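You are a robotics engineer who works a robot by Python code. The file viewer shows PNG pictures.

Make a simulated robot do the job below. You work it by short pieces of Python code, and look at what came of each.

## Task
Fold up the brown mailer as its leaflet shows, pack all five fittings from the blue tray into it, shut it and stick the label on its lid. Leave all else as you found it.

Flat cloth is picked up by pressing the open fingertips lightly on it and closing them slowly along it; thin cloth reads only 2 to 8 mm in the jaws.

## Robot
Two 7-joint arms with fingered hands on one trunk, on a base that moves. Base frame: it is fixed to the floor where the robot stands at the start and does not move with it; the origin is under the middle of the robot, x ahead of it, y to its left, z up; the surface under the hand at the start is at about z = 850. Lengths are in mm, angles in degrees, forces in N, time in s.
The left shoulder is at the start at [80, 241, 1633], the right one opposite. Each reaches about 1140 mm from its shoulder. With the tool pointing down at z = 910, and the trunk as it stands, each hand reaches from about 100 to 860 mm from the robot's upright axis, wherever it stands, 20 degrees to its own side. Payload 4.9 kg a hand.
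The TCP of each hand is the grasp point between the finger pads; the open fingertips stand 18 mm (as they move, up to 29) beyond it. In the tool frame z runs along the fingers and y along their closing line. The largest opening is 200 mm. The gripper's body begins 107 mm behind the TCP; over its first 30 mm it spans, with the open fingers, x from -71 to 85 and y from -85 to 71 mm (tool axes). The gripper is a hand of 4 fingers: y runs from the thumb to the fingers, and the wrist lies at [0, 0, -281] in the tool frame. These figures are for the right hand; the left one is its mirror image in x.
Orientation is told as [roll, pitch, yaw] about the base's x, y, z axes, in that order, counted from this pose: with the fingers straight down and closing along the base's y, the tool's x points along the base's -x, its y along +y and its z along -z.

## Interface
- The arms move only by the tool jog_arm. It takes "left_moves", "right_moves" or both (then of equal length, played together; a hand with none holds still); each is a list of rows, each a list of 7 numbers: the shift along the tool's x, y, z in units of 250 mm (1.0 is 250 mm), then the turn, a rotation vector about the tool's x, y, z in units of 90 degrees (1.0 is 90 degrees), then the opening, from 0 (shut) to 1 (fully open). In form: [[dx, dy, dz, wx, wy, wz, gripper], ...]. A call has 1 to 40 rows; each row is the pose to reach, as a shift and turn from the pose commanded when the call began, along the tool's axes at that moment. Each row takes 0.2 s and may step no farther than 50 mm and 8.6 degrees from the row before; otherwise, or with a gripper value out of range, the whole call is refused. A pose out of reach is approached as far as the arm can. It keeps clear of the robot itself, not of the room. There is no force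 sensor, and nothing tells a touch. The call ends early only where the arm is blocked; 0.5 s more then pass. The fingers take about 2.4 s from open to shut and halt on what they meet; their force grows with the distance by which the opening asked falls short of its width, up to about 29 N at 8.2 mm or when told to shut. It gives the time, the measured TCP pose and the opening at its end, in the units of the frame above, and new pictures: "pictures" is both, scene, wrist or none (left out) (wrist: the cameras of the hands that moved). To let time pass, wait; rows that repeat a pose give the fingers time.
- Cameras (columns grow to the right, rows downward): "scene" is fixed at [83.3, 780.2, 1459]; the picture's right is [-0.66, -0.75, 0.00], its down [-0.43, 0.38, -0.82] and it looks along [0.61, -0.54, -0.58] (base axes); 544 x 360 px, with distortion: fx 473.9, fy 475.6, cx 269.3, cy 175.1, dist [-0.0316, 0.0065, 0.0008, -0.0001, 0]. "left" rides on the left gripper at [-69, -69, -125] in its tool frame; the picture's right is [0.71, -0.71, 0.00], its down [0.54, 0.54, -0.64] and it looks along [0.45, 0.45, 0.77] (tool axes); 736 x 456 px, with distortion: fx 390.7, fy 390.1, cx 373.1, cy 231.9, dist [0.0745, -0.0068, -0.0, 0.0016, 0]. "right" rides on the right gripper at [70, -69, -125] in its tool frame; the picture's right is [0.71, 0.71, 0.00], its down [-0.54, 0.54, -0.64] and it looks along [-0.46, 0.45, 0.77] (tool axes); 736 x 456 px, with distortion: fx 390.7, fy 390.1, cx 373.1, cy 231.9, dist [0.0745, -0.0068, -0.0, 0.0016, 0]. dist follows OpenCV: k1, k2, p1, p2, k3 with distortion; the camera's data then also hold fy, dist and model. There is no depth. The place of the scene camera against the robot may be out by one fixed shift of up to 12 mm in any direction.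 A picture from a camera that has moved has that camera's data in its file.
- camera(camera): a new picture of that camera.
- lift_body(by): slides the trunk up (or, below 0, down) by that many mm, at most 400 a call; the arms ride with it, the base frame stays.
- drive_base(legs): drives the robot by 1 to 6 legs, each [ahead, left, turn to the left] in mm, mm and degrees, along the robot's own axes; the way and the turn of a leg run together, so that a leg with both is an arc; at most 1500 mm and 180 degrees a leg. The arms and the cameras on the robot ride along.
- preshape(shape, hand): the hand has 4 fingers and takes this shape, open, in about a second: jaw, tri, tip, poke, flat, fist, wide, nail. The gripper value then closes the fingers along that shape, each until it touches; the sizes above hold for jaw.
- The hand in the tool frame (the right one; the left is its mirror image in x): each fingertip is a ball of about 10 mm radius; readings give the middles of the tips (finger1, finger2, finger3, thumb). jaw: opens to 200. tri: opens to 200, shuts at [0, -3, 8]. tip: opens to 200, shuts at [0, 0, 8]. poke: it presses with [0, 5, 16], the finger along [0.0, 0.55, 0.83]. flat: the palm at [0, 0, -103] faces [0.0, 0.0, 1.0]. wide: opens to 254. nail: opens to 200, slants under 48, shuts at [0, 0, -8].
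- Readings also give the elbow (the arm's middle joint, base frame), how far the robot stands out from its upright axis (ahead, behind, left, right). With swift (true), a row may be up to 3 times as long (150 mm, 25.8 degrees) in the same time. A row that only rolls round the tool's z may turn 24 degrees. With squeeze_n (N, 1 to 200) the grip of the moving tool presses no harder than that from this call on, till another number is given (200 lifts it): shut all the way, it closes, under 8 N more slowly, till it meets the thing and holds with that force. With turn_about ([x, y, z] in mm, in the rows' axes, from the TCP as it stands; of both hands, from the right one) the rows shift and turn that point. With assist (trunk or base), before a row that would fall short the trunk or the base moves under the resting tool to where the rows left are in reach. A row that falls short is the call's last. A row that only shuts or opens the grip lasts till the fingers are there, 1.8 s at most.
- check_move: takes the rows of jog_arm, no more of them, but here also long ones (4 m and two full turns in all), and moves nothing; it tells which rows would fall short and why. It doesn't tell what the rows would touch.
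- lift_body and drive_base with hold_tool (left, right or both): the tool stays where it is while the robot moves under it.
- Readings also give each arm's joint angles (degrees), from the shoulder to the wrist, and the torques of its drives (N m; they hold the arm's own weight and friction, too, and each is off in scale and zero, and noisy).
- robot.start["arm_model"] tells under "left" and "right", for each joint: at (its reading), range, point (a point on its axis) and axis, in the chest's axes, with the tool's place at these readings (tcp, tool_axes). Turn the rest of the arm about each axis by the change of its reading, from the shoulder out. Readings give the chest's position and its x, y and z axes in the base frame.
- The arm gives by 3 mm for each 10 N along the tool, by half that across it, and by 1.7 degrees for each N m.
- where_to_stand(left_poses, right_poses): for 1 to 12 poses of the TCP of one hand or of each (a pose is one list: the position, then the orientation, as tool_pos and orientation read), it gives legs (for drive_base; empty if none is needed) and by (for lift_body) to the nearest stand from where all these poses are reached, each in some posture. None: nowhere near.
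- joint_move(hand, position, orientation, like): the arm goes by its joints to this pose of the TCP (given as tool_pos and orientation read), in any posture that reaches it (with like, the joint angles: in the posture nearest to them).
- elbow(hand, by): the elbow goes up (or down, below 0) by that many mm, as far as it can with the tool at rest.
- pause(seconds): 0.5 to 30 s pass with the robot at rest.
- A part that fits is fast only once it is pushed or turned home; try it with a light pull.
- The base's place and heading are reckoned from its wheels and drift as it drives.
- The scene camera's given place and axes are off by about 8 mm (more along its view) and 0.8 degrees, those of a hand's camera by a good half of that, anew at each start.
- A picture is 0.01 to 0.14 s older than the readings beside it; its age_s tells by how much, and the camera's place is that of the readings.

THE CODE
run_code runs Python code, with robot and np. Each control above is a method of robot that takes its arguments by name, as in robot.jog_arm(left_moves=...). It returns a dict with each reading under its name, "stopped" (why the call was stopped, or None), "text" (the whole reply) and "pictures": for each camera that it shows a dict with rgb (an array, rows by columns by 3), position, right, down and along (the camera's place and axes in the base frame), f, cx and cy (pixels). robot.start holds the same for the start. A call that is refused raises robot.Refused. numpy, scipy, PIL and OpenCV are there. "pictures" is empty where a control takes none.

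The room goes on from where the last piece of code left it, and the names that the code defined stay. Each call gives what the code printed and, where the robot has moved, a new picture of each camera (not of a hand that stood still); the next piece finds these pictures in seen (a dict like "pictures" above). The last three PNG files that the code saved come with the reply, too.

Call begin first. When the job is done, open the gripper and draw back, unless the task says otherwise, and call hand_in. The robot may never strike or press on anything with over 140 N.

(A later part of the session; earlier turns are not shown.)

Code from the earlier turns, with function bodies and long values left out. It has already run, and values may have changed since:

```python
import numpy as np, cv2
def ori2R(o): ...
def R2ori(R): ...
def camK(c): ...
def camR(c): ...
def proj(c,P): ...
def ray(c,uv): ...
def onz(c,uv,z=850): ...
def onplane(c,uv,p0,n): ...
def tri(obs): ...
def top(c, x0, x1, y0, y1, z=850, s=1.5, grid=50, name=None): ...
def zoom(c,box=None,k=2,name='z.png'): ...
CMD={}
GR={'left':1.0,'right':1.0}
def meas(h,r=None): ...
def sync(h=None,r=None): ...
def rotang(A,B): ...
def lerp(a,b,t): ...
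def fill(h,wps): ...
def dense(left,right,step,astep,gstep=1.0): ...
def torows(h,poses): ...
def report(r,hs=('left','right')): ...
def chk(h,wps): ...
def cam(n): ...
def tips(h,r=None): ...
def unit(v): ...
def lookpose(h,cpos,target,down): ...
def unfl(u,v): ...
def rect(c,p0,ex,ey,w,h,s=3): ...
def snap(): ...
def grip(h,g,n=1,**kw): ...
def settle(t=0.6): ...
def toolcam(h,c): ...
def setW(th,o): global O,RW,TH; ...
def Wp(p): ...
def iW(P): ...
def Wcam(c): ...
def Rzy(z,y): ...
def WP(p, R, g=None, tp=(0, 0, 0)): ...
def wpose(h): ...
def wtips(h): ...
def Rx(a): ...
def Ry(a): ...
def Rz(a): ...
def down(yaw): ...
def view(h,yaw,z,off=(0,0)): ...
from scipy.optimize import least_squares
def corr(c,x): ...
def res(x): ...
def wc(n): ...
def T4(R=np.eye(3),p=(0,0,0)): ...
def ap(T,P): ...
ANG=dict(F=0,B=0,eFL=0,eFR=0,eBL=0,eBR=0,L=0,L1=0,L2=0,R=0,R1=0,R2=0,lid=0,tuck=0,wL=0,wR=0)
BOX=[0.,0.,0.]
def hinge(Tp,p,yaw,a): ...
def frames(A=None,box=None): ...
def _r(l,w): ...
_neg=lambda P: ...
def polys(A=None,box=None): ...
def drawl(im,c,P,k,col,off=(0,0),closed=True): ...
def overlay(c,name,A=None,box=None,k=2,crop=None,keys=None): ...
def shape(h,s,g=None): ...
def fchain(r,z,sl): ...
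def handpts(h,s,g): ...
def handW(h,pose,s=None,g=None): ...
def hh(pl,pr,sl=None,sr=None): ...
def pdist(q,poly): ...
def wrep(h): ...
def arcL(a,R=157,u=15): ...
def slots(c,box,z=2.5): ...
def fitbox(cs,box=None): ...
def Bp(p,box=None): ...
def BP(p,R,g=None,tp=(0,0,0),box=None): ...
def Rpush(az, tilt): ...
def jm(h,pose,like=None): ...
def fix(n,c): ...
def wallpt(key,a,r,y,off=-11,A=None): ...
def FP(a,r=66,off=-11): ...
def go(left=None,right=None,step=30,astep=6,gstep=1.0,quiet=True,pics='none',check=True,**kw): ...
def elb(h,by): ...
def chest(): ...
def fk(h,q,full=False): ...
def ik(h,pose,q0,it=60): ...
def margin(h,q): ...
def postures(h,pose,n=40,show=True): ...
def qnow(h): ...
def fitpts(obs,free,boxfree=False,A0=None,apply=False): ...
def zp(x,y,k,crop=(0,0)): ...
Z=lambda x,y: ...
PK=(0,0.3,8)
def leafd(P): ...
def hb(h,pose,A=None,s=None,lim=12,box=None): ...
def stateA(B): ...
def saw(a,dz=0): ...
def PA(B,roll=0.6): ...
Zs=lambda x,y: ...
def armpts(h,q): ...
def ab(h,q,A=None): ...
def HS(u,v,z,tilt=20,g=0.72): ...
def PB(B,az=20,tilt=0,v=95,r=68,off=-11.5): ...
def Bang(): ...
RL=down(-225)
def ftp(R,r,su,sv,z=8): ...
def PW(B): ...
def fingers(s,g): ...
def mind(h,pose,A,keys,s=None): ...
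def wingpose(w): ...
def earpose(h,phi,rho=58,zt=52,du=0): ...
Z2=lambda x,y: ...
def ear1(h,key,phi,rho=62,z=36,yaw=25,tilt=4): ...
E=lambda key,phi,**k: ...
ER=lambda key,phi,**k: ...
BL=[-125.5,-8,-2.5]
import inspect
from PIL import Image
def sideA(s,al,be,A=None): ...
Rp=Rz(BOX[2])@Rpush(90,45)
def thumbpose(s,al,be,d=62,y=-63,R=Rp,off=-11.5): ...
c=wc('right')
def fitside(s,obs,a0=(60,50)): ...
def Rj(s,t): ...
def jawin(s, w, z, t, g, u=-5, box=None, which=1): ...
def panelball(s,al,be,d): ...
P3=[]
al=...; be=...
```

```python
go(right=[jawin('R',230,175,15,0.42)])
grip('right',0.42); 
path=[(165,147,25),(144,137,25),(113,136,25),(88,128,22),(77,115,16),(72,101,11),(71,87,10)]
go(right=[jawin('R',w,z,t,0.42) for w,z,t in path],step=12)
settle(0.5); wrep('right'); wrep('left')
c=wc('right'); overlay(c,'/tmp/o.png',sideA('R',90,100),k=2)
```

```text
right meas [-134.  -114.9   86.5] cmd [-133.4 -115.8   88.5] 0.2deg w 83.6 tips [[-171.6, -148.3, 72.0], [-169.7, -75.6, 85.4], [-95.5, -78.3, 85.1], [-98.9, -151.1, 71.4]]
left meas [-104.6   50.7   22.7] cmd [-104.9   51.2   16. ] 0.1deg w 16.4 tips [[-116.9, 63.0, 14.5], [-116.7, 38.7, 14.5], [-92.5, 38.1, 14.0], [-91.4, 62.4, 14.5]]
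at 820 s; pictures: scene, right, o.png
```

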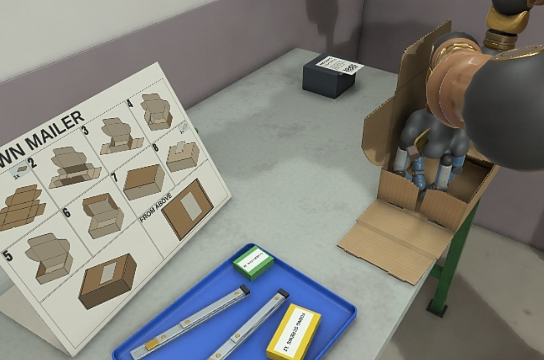

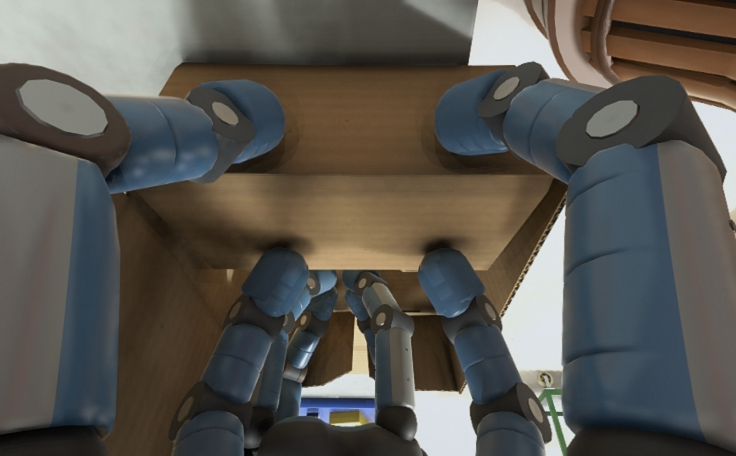

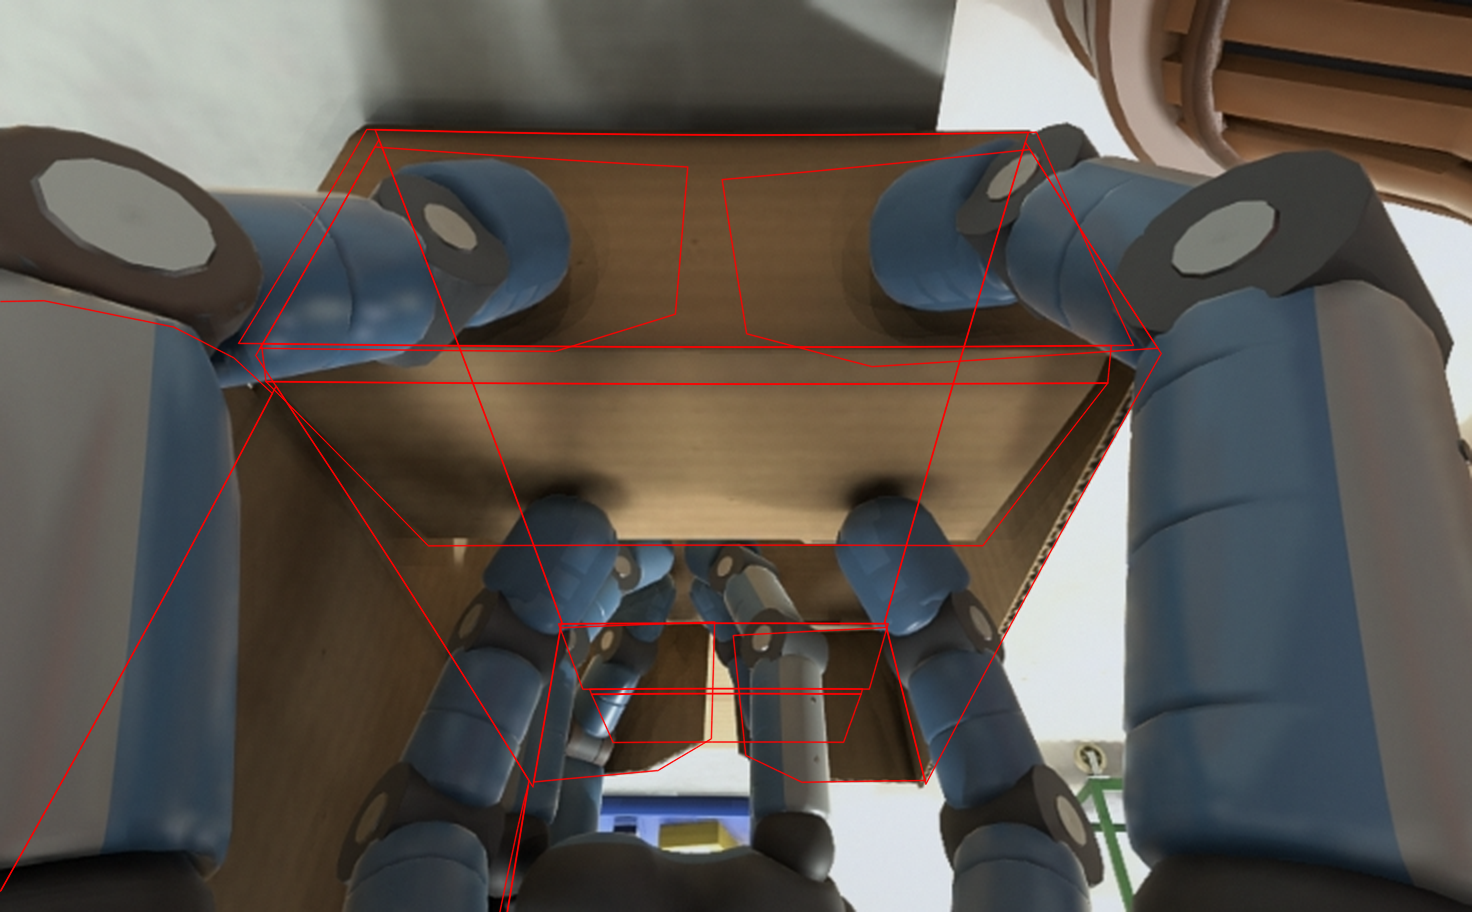

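```python
path=[(70.5,70,10),(70.5,55,9),(70.5,42,8)]
for w,z,t in path: print(hb('right',jawin('R',w,z,t,0.42),sideA('R',90,125),'jaw'))
go(right=[jawin('R',w,z,t,0.42) for w,z,t in path],step=8)
settle(0.5); wrep('right'); wrep('left')
c=wc('right'); overlay(c,'/tmp/o.png',sideA('R',90,138),k=2)
c=wc('left'); Image.fromarray(c['rgb']).resize((1472,912)).save('/tmp/o2.png')
```

```text
['eFR:f1.2 8', 'eBR:f4.2 9', 'R:f1.2 4', 'R:f4.2 4', 'R2:f2.2 7', 'R2:f3.2 7']
['eFR:f1.2 8', 'eBR:f4.2 9', 'R:f1.2 4', 'R:f4.2 4', 'R2:f2.2 -5', 'R2:f3.2 -5']
['eFR:f1.2 8', 'eBR:f4.2 9', 'R:f1.2 4', 'R:f4.2 4', 'R2:f2.2 -11', 'R2:f3.2 -11']
right meas [-135.  -115.3   43.5] cmd [-133.3 -115.2   44.8] 0.2deg w 84.2 tips [[-172.6, -149.1, 30.2], [-171.1, -77.0, 41.2], [-96.3, -80.1, 40.5], [-99.9, -152.0, 29.6]]
left meas [-103.2   48.7   21.2] cmd [-104.9   51.2   16. ] 0.2deg w 16.2 tips [[-115.5, 61.0, 13.0], [-116.5, 36.2, 12.7], [-91.1, 35.9, 13.4], [-90.8, 60.4, 13.6]]
at 822 s; pictures: scene, right, o.png, o2.png
```

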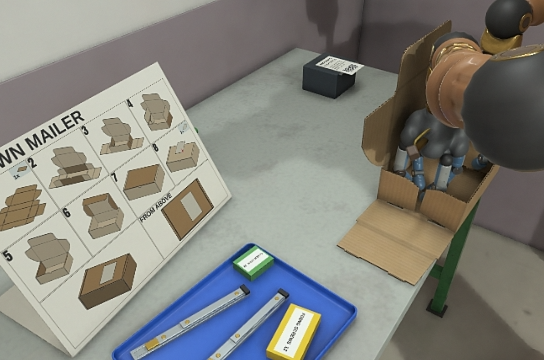

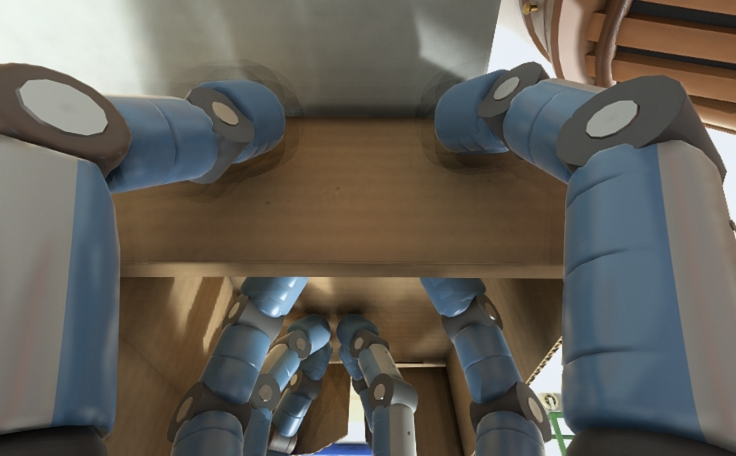

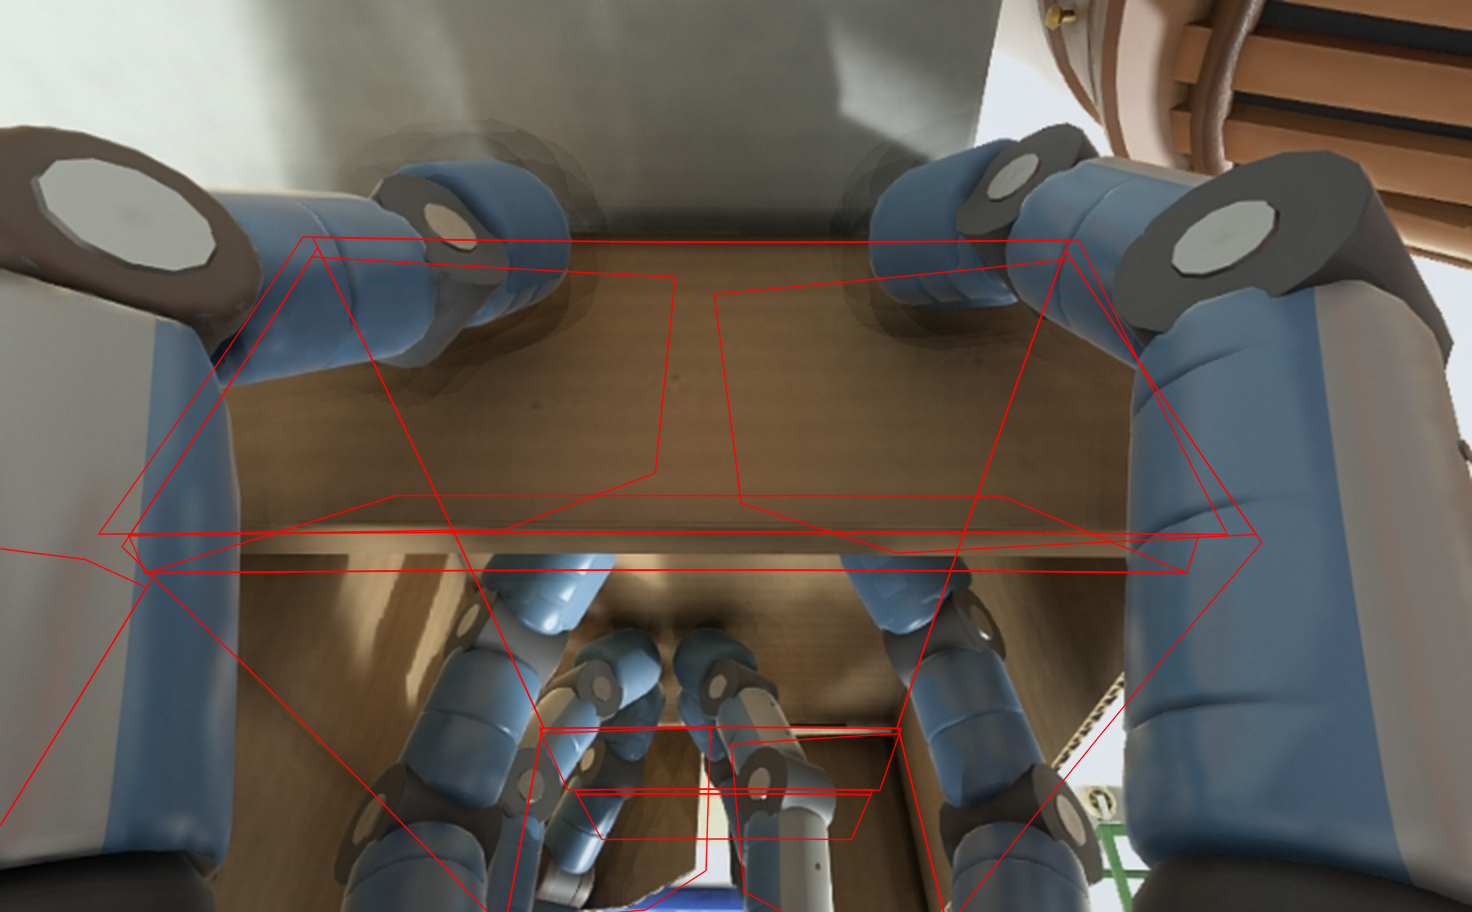

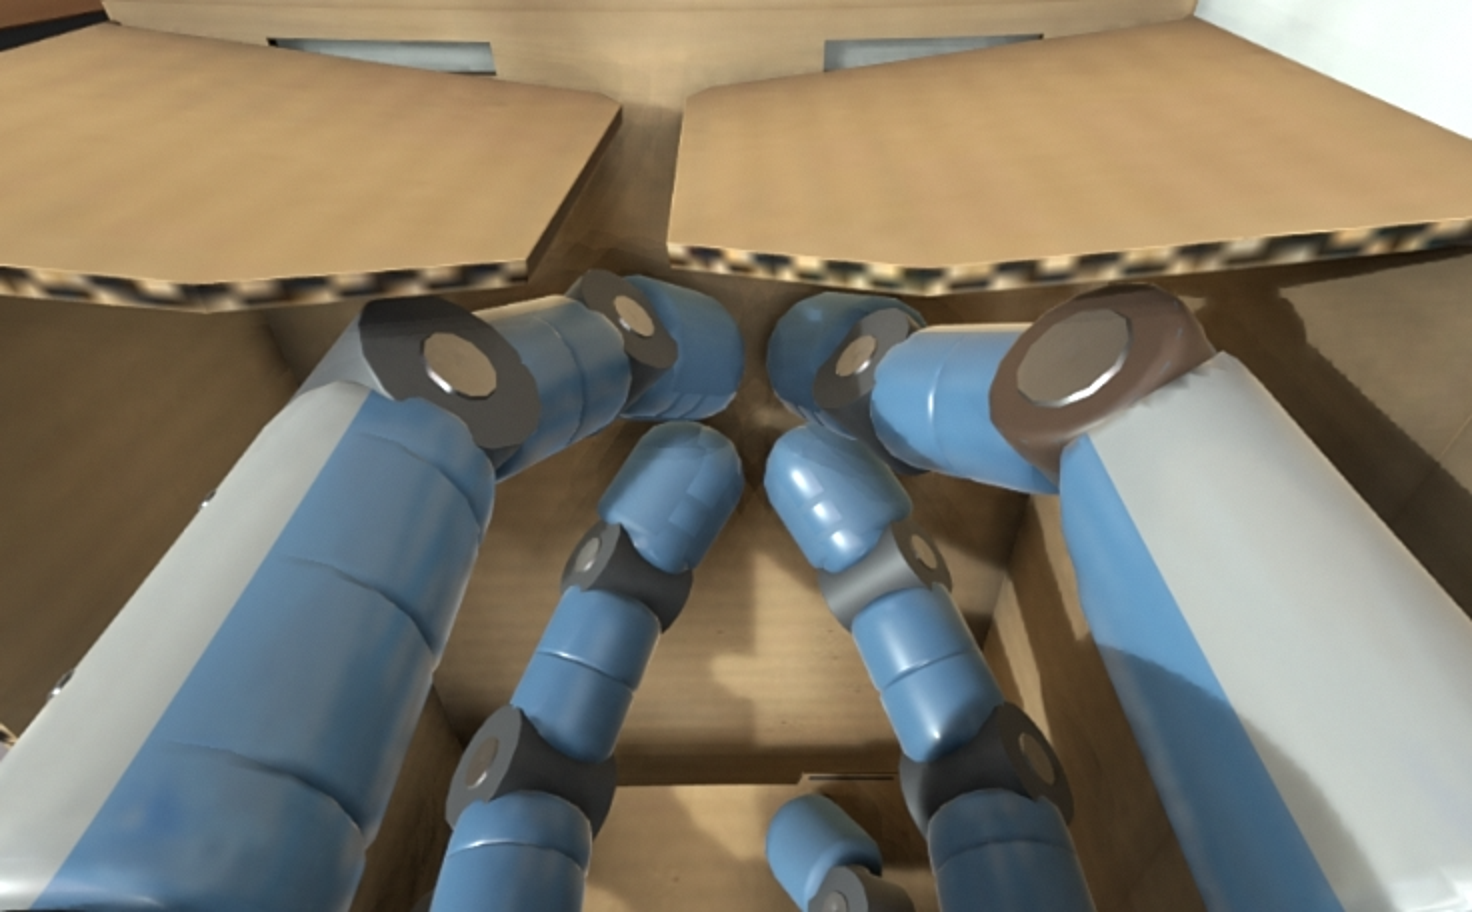

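```python
path=[(142,29,8,0.39),(142,28,7,0.36),(142,27,7,0.33),(141.5,27,6,0.30),(141.5,27,6,0.27),(141,27,5,0.24),(141,27,5,0.21)]
for w,z,t,g in path[::3]: print(hb('right',jawin('R',w,z,t,g,which=-1),sideA('R',90,170),'jaw'))
go(right=[jawin('R',w,z,t,g,which=-1) for w,z,t,g in path],step=8)
settle(0.5); wrep('right'); wrep('left')
c=wc('left'); Image.fromarray(c['rgb']).resize((1472,912)).save('/tmp/o2.png')
```

```text
['eFR:f1.2 7', 'eBR:f4.2 8', 'R:f1.2 3', 'R:f4.2 3']
['eFR:f1.2 6', 'eBR:f4.2 8', 'R:f1.2 2', 'R:f4.2 2']
['eFR:f1.2 6', 'eBR:f4.2 8', 'R:f1.2 2', 'R:f4.2 2', 'R2:f2.2 3', 'R2:f3.2 3']
right meas [-135.3 -126.9   36.4] cmd [-133.8 -127.1   36.9] 0.2deg w 58.0 tips [[-154.1, -143.7, 32.2], [-156.1, -103.6, 34.5], [-113.3, -103.8, 33.4], [-114.8, -148.0, 30.7]]
left meas [-103.5   48.5   21. ] cmd [-104.9   51.2   16. ] 0.3deg w 17.2 tips [[-115.8, 60.8, 12.7], [-117.0, 36.5, 12.8], [-91.4, 35.6, 13.3], [-89.8, 60.5, 12.9]]
at 825 s; pictures: scene, right, o2.png
```

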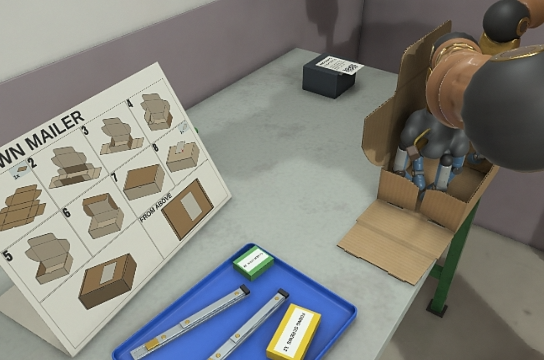

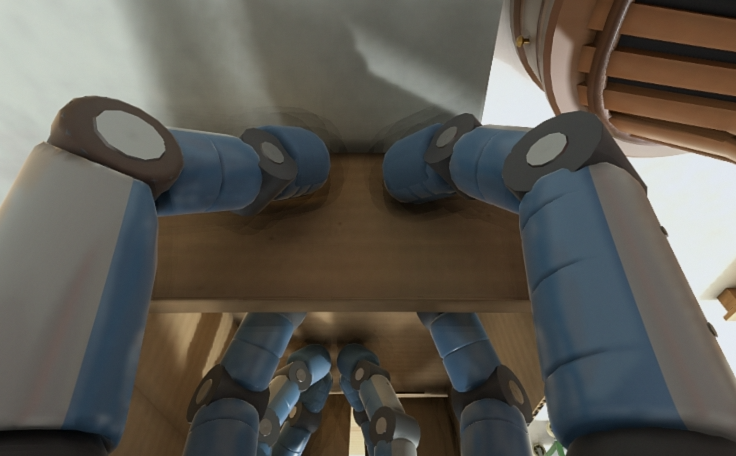

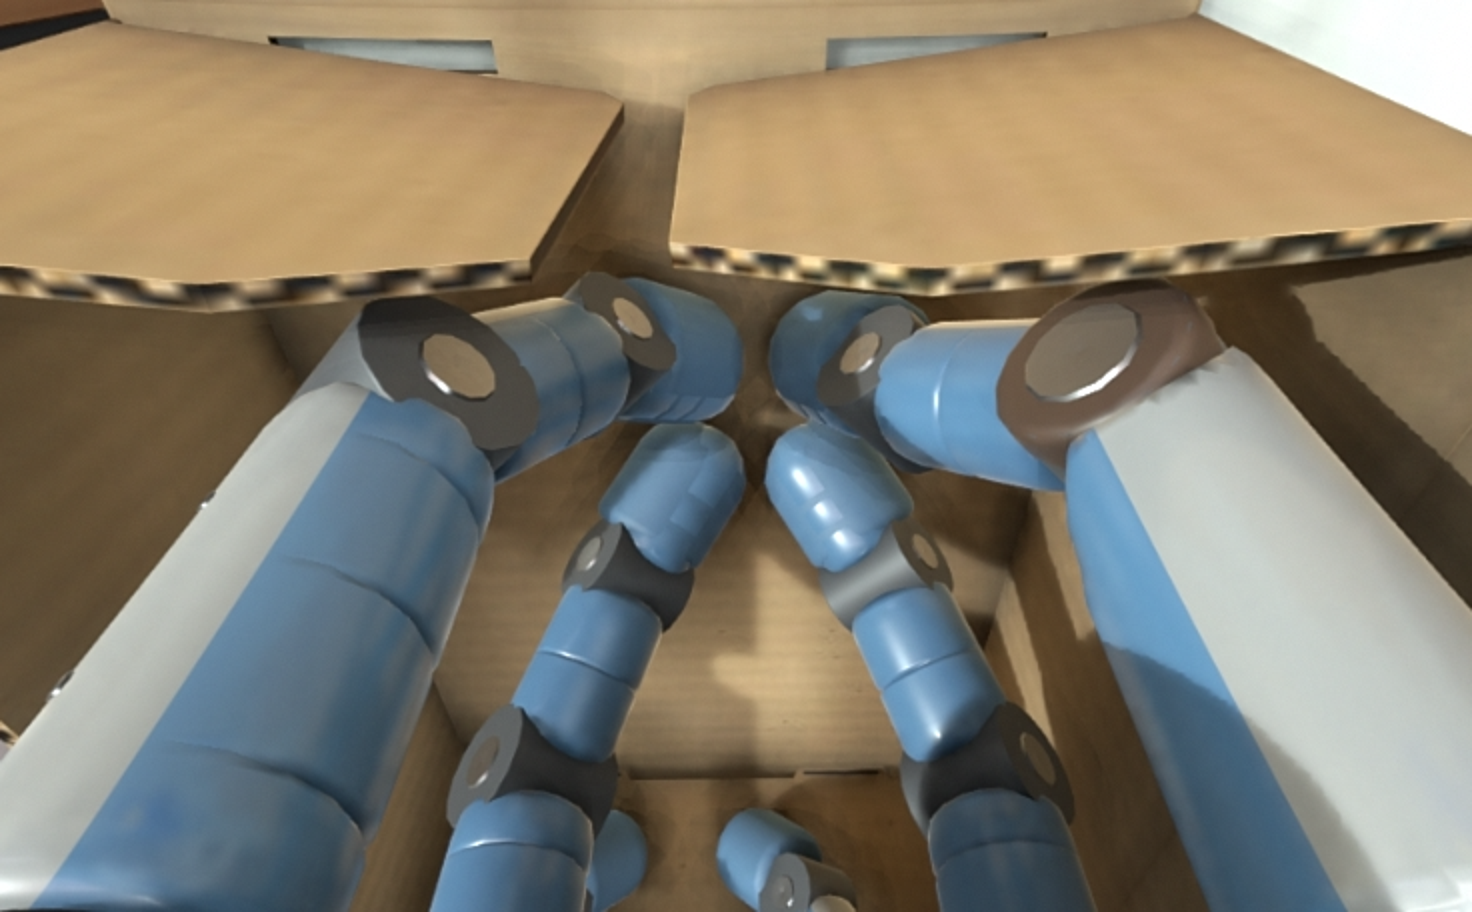

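```python
r=robot.pause(seconds=0.5); print(r['text'])
path=[(141,22,3,0.21),(141,20,2,0.18),(140.5,20,2,0.15),(140.5,20,2,0.12),(140.5,20,2,0.12)]
go(right=[jawin('R',w,z,t,g,which=-1) for w,z,t,g in path],step=8)
settle(1); wrep('right'); wrep('left')
c=wc('left'); Image.fromarray(c['rgb']).resize((1472,912)).save('/tmp/o2.png')
```

```text
clock: 825.3
left_tool_pos: [448.8, 39.6, 871.4]
left_orientation: [-0.1, 0.2, 144.5]
left_gripper_width: 15.4
left_shape: jaw
left_fingertips: [[-17.4, -0.5, 8.1], [-0.2, 18.0, 8.2], [17.6, -0.3, 7.8], [0.3, -18.2, 8.1]]
left_joint angles: [30.5, 70.5, -107.1, 96.6, 67.7, -76.2, -65.8]
left_joint torques: [-0.73, 24.07, 10.03, 1.88, -0.16, -0.56, 0.03]
left_elbow: [207.9, 362.0, 1267.3]
right_tool_pos: [454.2, -137.4, 885.7]
right_orientation: [3.9, -3.5, 54.7]
right_gripper_width: 51.4
right_shape: jaw
right_fingertips: [[25.5, -1.2, 2.8], [-2.9, 27.6, 4.2], [-28.5, 2.9, 3.9], [-0.4, -26.9, 3.3]]
right_joint angles: [45.3, 68.3, -107.3, 106.6, 65.9, -76.0, -66.4]
right_joint torques: [4.6, 24.74, 11.78, 0.94, -0.67, -1.01, 0.02]
right_elbow: [341.4, -552.8, 1253.7]
trunk travel left (down, up): [-447.0, 393.0]
robot x, y, heading: [-155.7, -145.8, 12.3]
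stands out: [698.0, 300.0, 495.0, 581.0]
chest position: [-147.3, -141.6, 1428.3]
chest axes: [[0.9776, 0.2106, -0.0037], [-0.2106, 0.9776, 0.0002], [0.0036, 0.0006, 1.0]]
right meas [-135.5 -132.    27.4] cmd [-134.  -132.4   28.5] 0.2deg w 46.0 tips [[-142.0, -143.4, 28.6], [-142.7, -118.7, 29.7], [-126.1, -119.7, 30.0], [-123.5, -144.0, 27.4]]
left meas [-103.3   48.9   21.1] cmd [-104.9   51.2   16. ] 0.2deg w 16.3 tips [[-115.6, 62.2, 13.3], [-117.9, 37.3, 13.5], [-90.5, 35.3, 14.3], [-91.1, 60.3, 13.2]]
at 828 s; pictures: scene, right, o2.png
```

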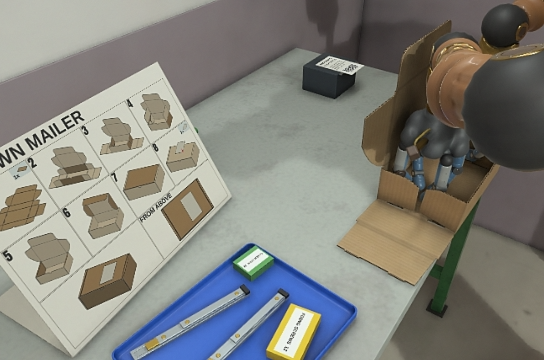

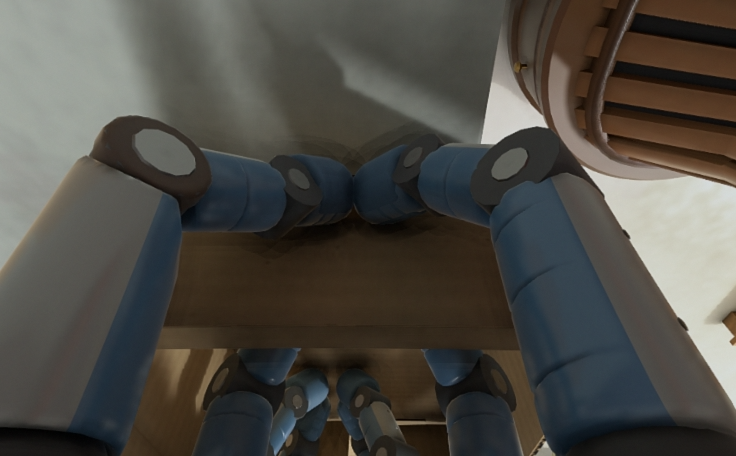

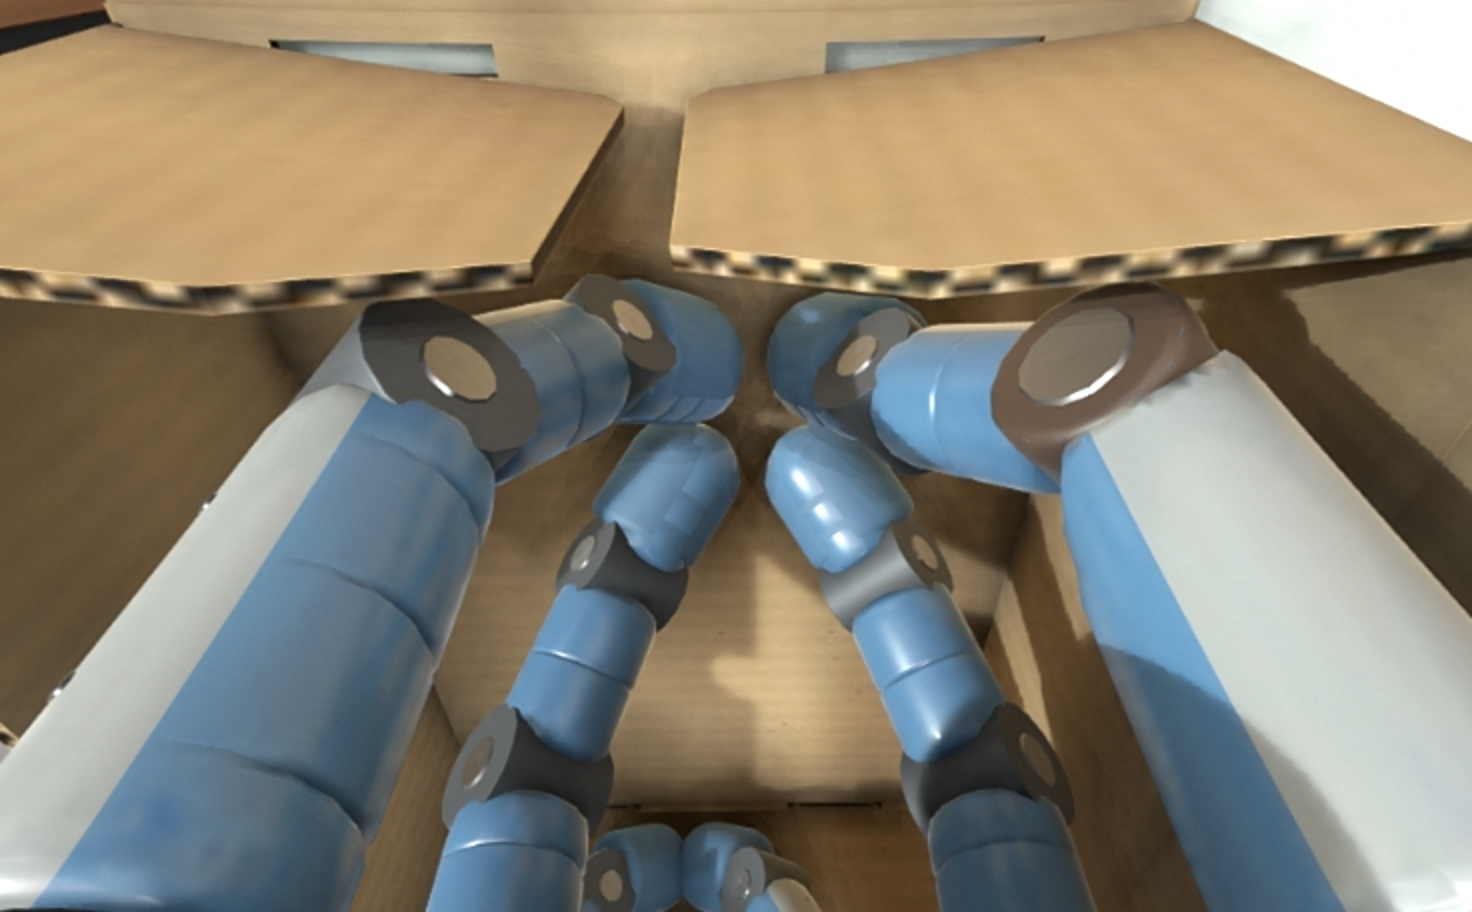

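```python
c0=wc('left')
go(right=[jawin('R',124.5,22,2,g,which=0) for g in (0.16,0.2,0.25,0.3,0.3)],step=8)
settle(1); wrep('right')
c=wc('left')
im=np.vstack([c0['rgb'][370:456,260:500],c['rgb'][370:456,260:500]])
Image.fromarray(im).resize((240*6,172*6),Image.LANCZOS).save('/tmp/o2.png')
```

```text
right meas [-135.  -132.1   27.4] cmd [-134. -132.   30.] 0.2deg w 61.0 tips [[-164.5, -159.1, 18.7], [-161.6, -103.0, 19.9], [-105.6, -104.7, 21.0], [-108.8, -160.3, 18.2]]
at 832 s; pictures: scene, right, o2.png
```

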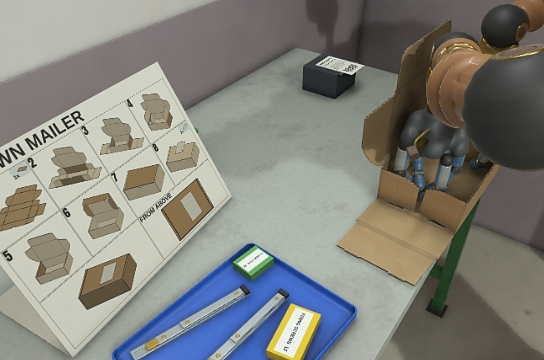

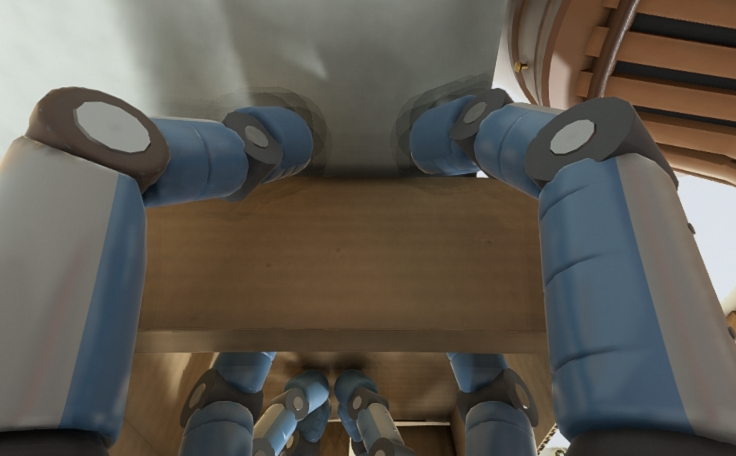

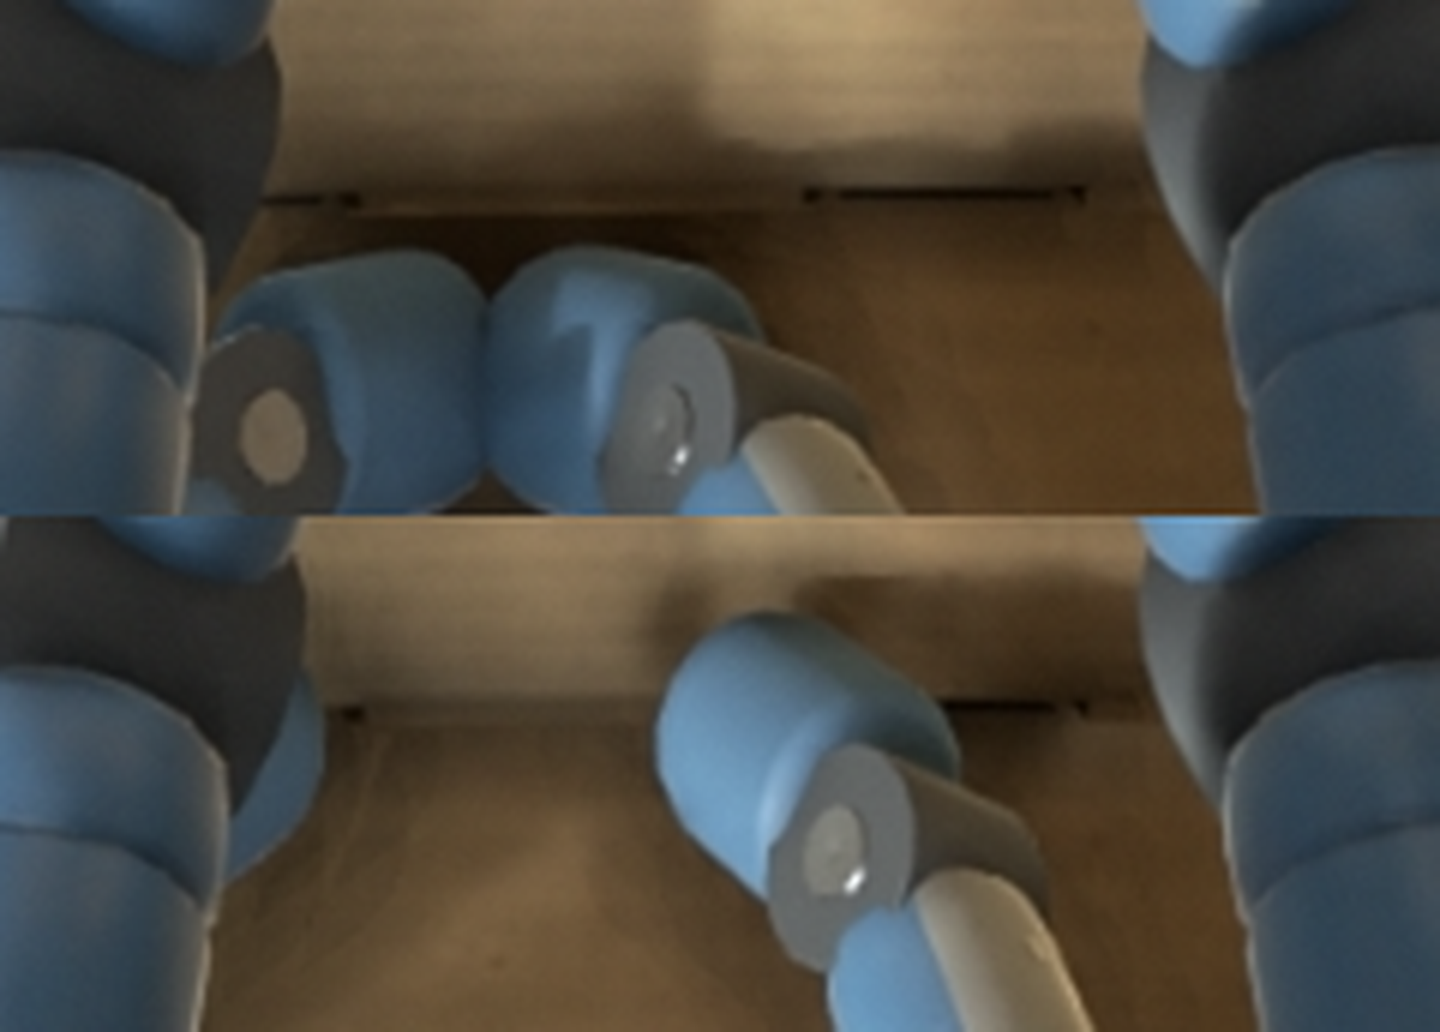

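```python
ANG.update(R=90,R1=90,R2=90,F=88,eFR=90,eBR=90)
go(right=[jawin('R',124.5,30,0,0.3,which=0)],step=8)
go(right=[jawin('R',124.5,30,0,g,which=0) for g in (0.24,0.18,0.13,0.09,0.09)],squeeze_n=15)
settle(1); wrep('right')
L=[BP([12,55,40],RL,0.08,box=BL),BP([0,50,130],RL,0.08,box=BL),BP([-10,200,170],RL,0.08,box=BL),BP([-10,330,200],RL,0.08,box=BL)]
for q in L: print(hb('left',q,None,'jaw'),hh(q,CMD['right']+(GR['right'],),'jaw','jaw'))
go(left=L,step=25)
grip('left',1.0); settle(1)
c=wc('left'); overlay(c,'/tmp/o.png',k=2)
```

```text
right meas [-135.3 -129.7   34.4] cmd [-134.  -131.7   38. ] 0.1deg w 27.9 tips [[-147.1, -141.8, 29.1], [-146.0, -116.6, 29.8], [-123.0, -117.7, 29.2], [-122.5, -143.4, 29.7]]
['lid:body -3'] (39, 'body', 'body')
['lid:body 12', 'tuck:body 8'] (57, 'f2.0', 'body')
[] (206, 'body', 'body')
[] (335, 'body', 'body')
at 845 s; pictures: scene, right, left, o.png
```

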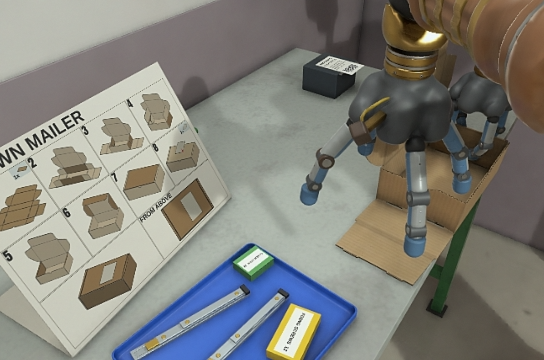

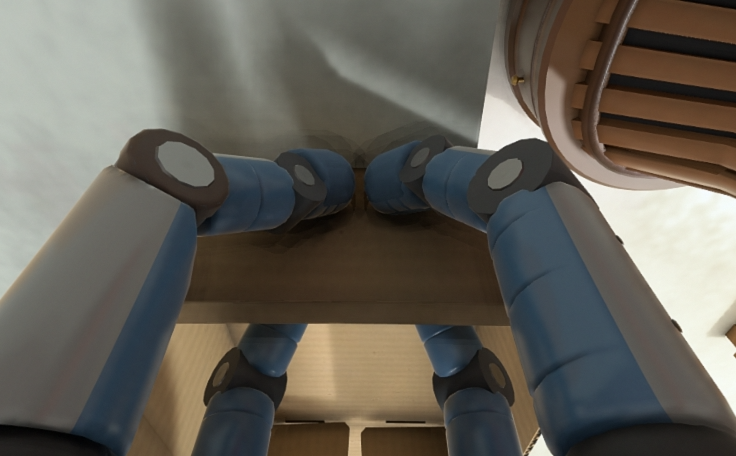

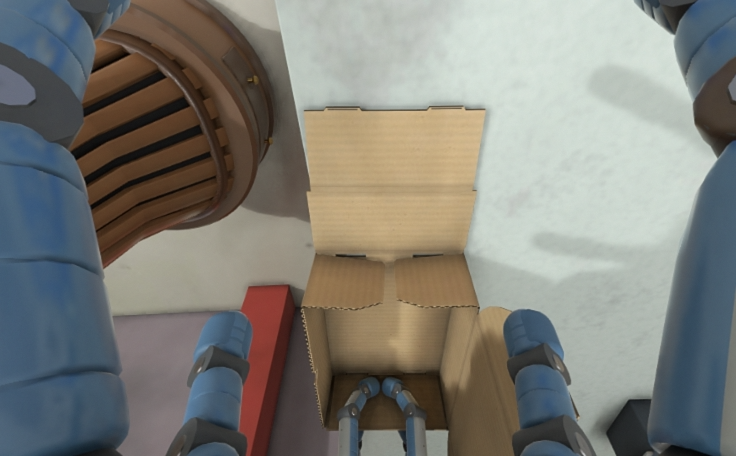

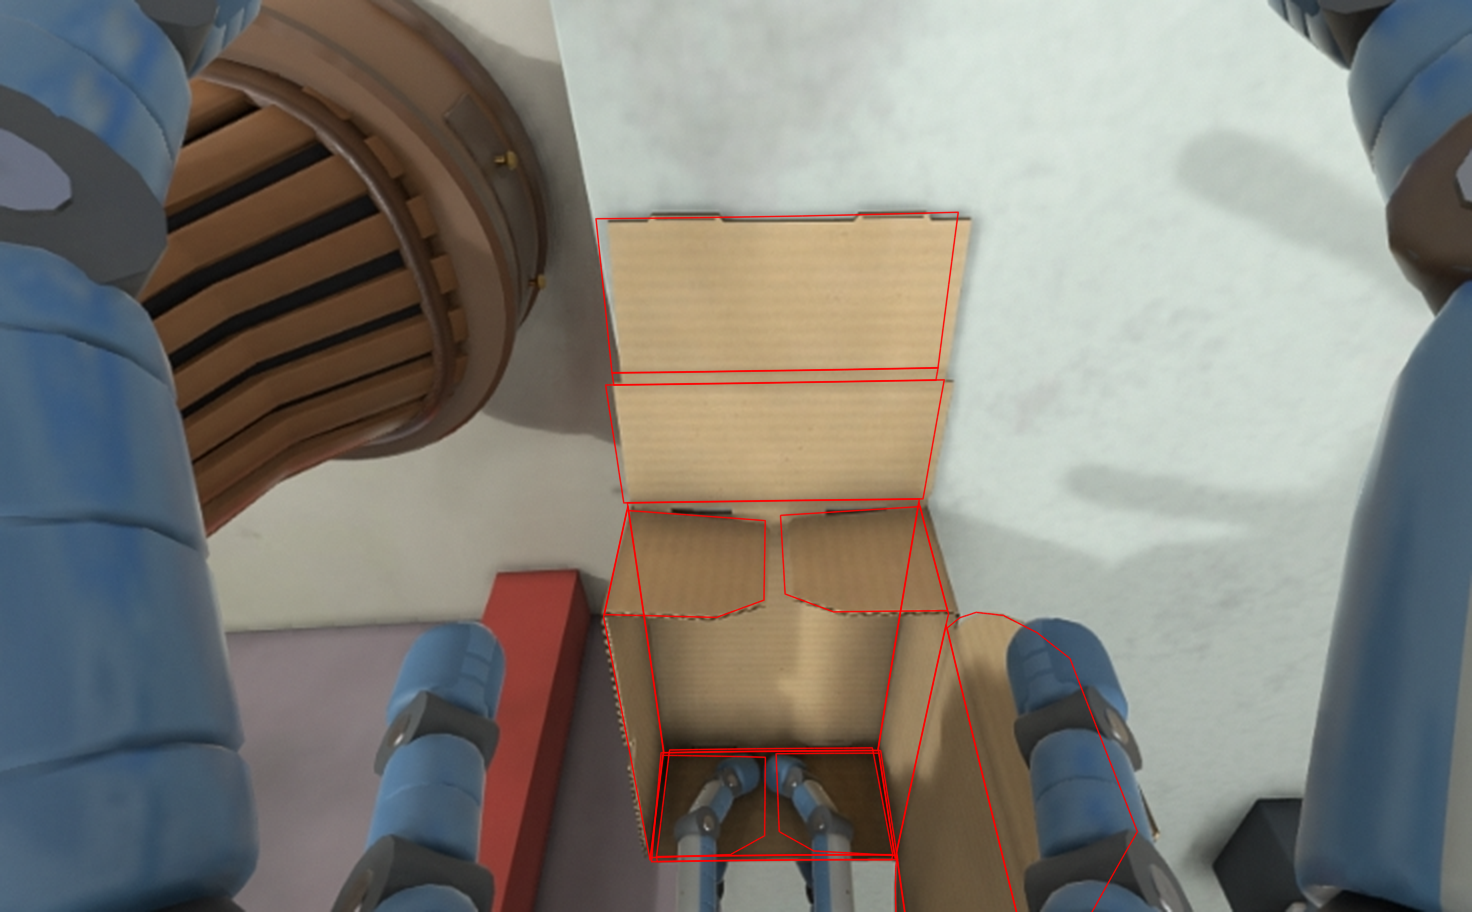

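```python
B0=list(BOX); 
qs=[jawin('R',124.5,30,0,0.09,which=0,box=[B0[0]-1*k/4,B0[1],B0[2]+5.5*k/4]) for k in range(1,5)]
go(right=qs,step=5,astep=1)
settle(1); wrep('right')
BOX[:]=[B0[0]-1,B0[1],B0[2]+5]
c=wc('left'); overlay(c,'/tmp/o.png',k=2)
```

```text
right meas [-123.3 -131.8   36.2] cmd [-123.  -132.1   38. ] 0.2deg w 28.3 tips [[-134.2, -144.1, 31.7], [-136.2, -120.6, 31.1], [-111.8, -118.9, 30.9], [-110.0, -144.4, 31.9]]
at 848 s; pictures: scene, right, o.png
```

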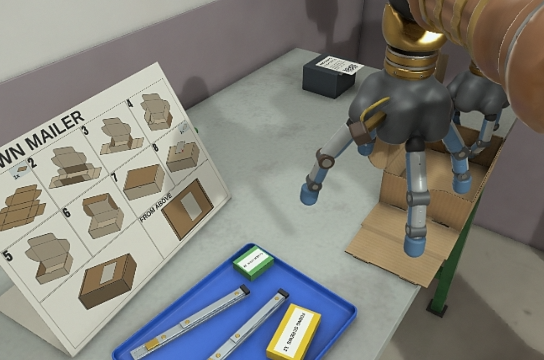

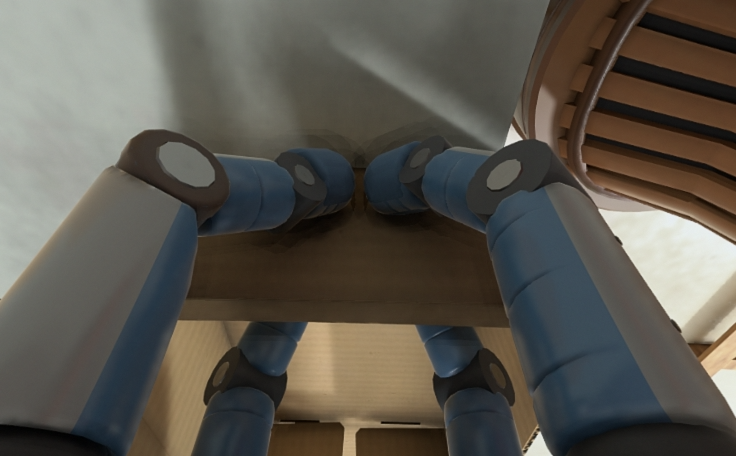

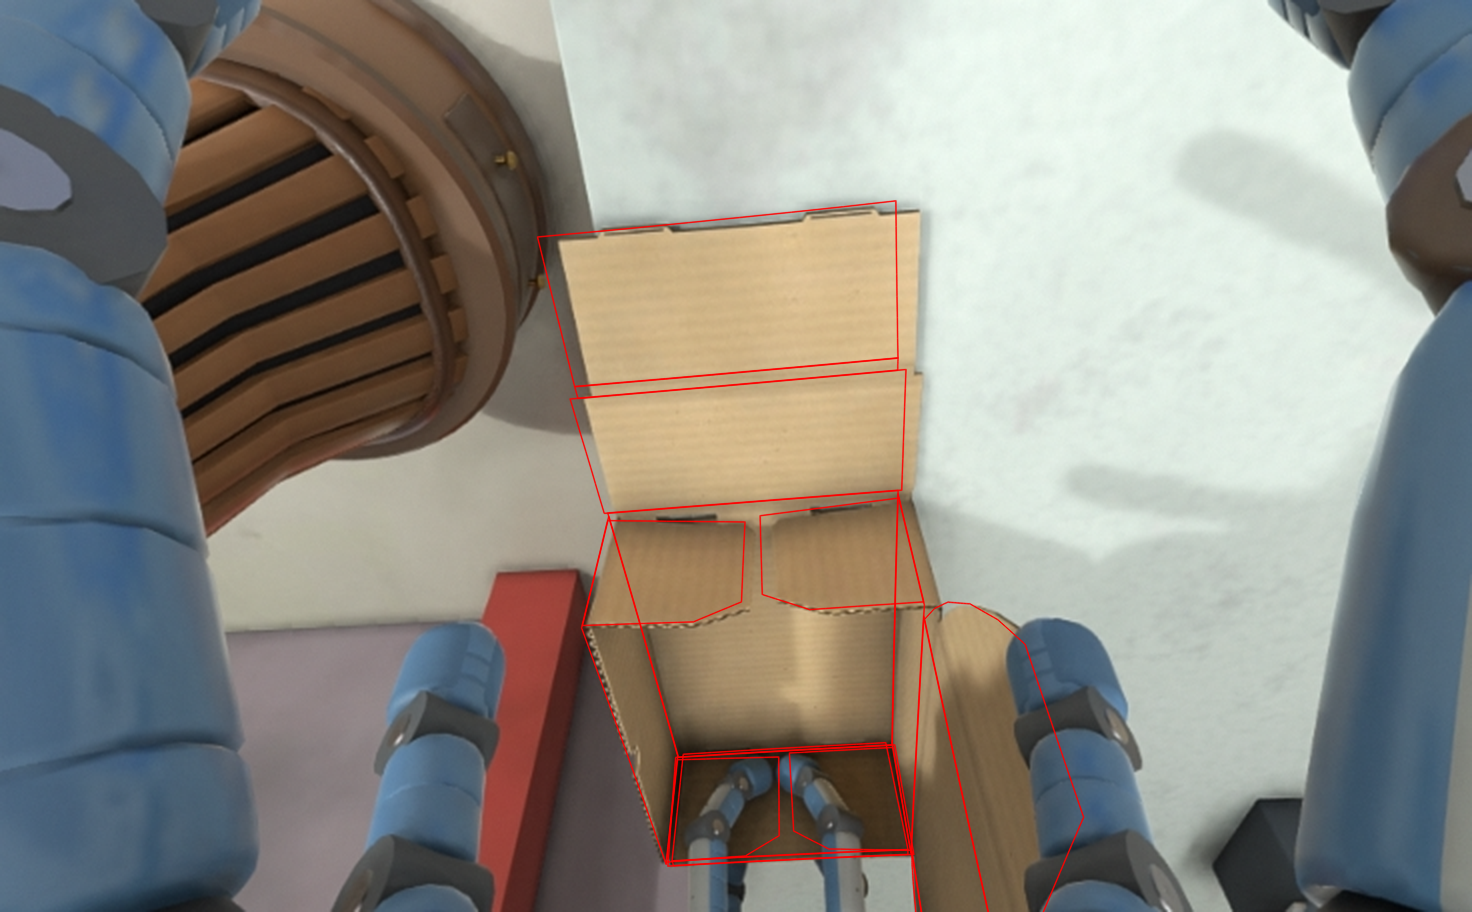

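```python
qs=[jawin('R',124.5,30,0,0.09,which=0,box=[B0[0]-1-0.5*k,B0[1],B0[2]+5.5+k*1.0]) for k in range(1,3)]
go(right=qs,step=5,astep=1)
settle(0.5)
go(right=[(None,None,0.2),(None,None,0.3),(None,None,0.3)],squeeze_n=200); settle(.5)
c=wc('left'); overlay(c,'/tmp/o.png',k=2)
```

```text
at 852 s; pictures: scene, right, o.png
```

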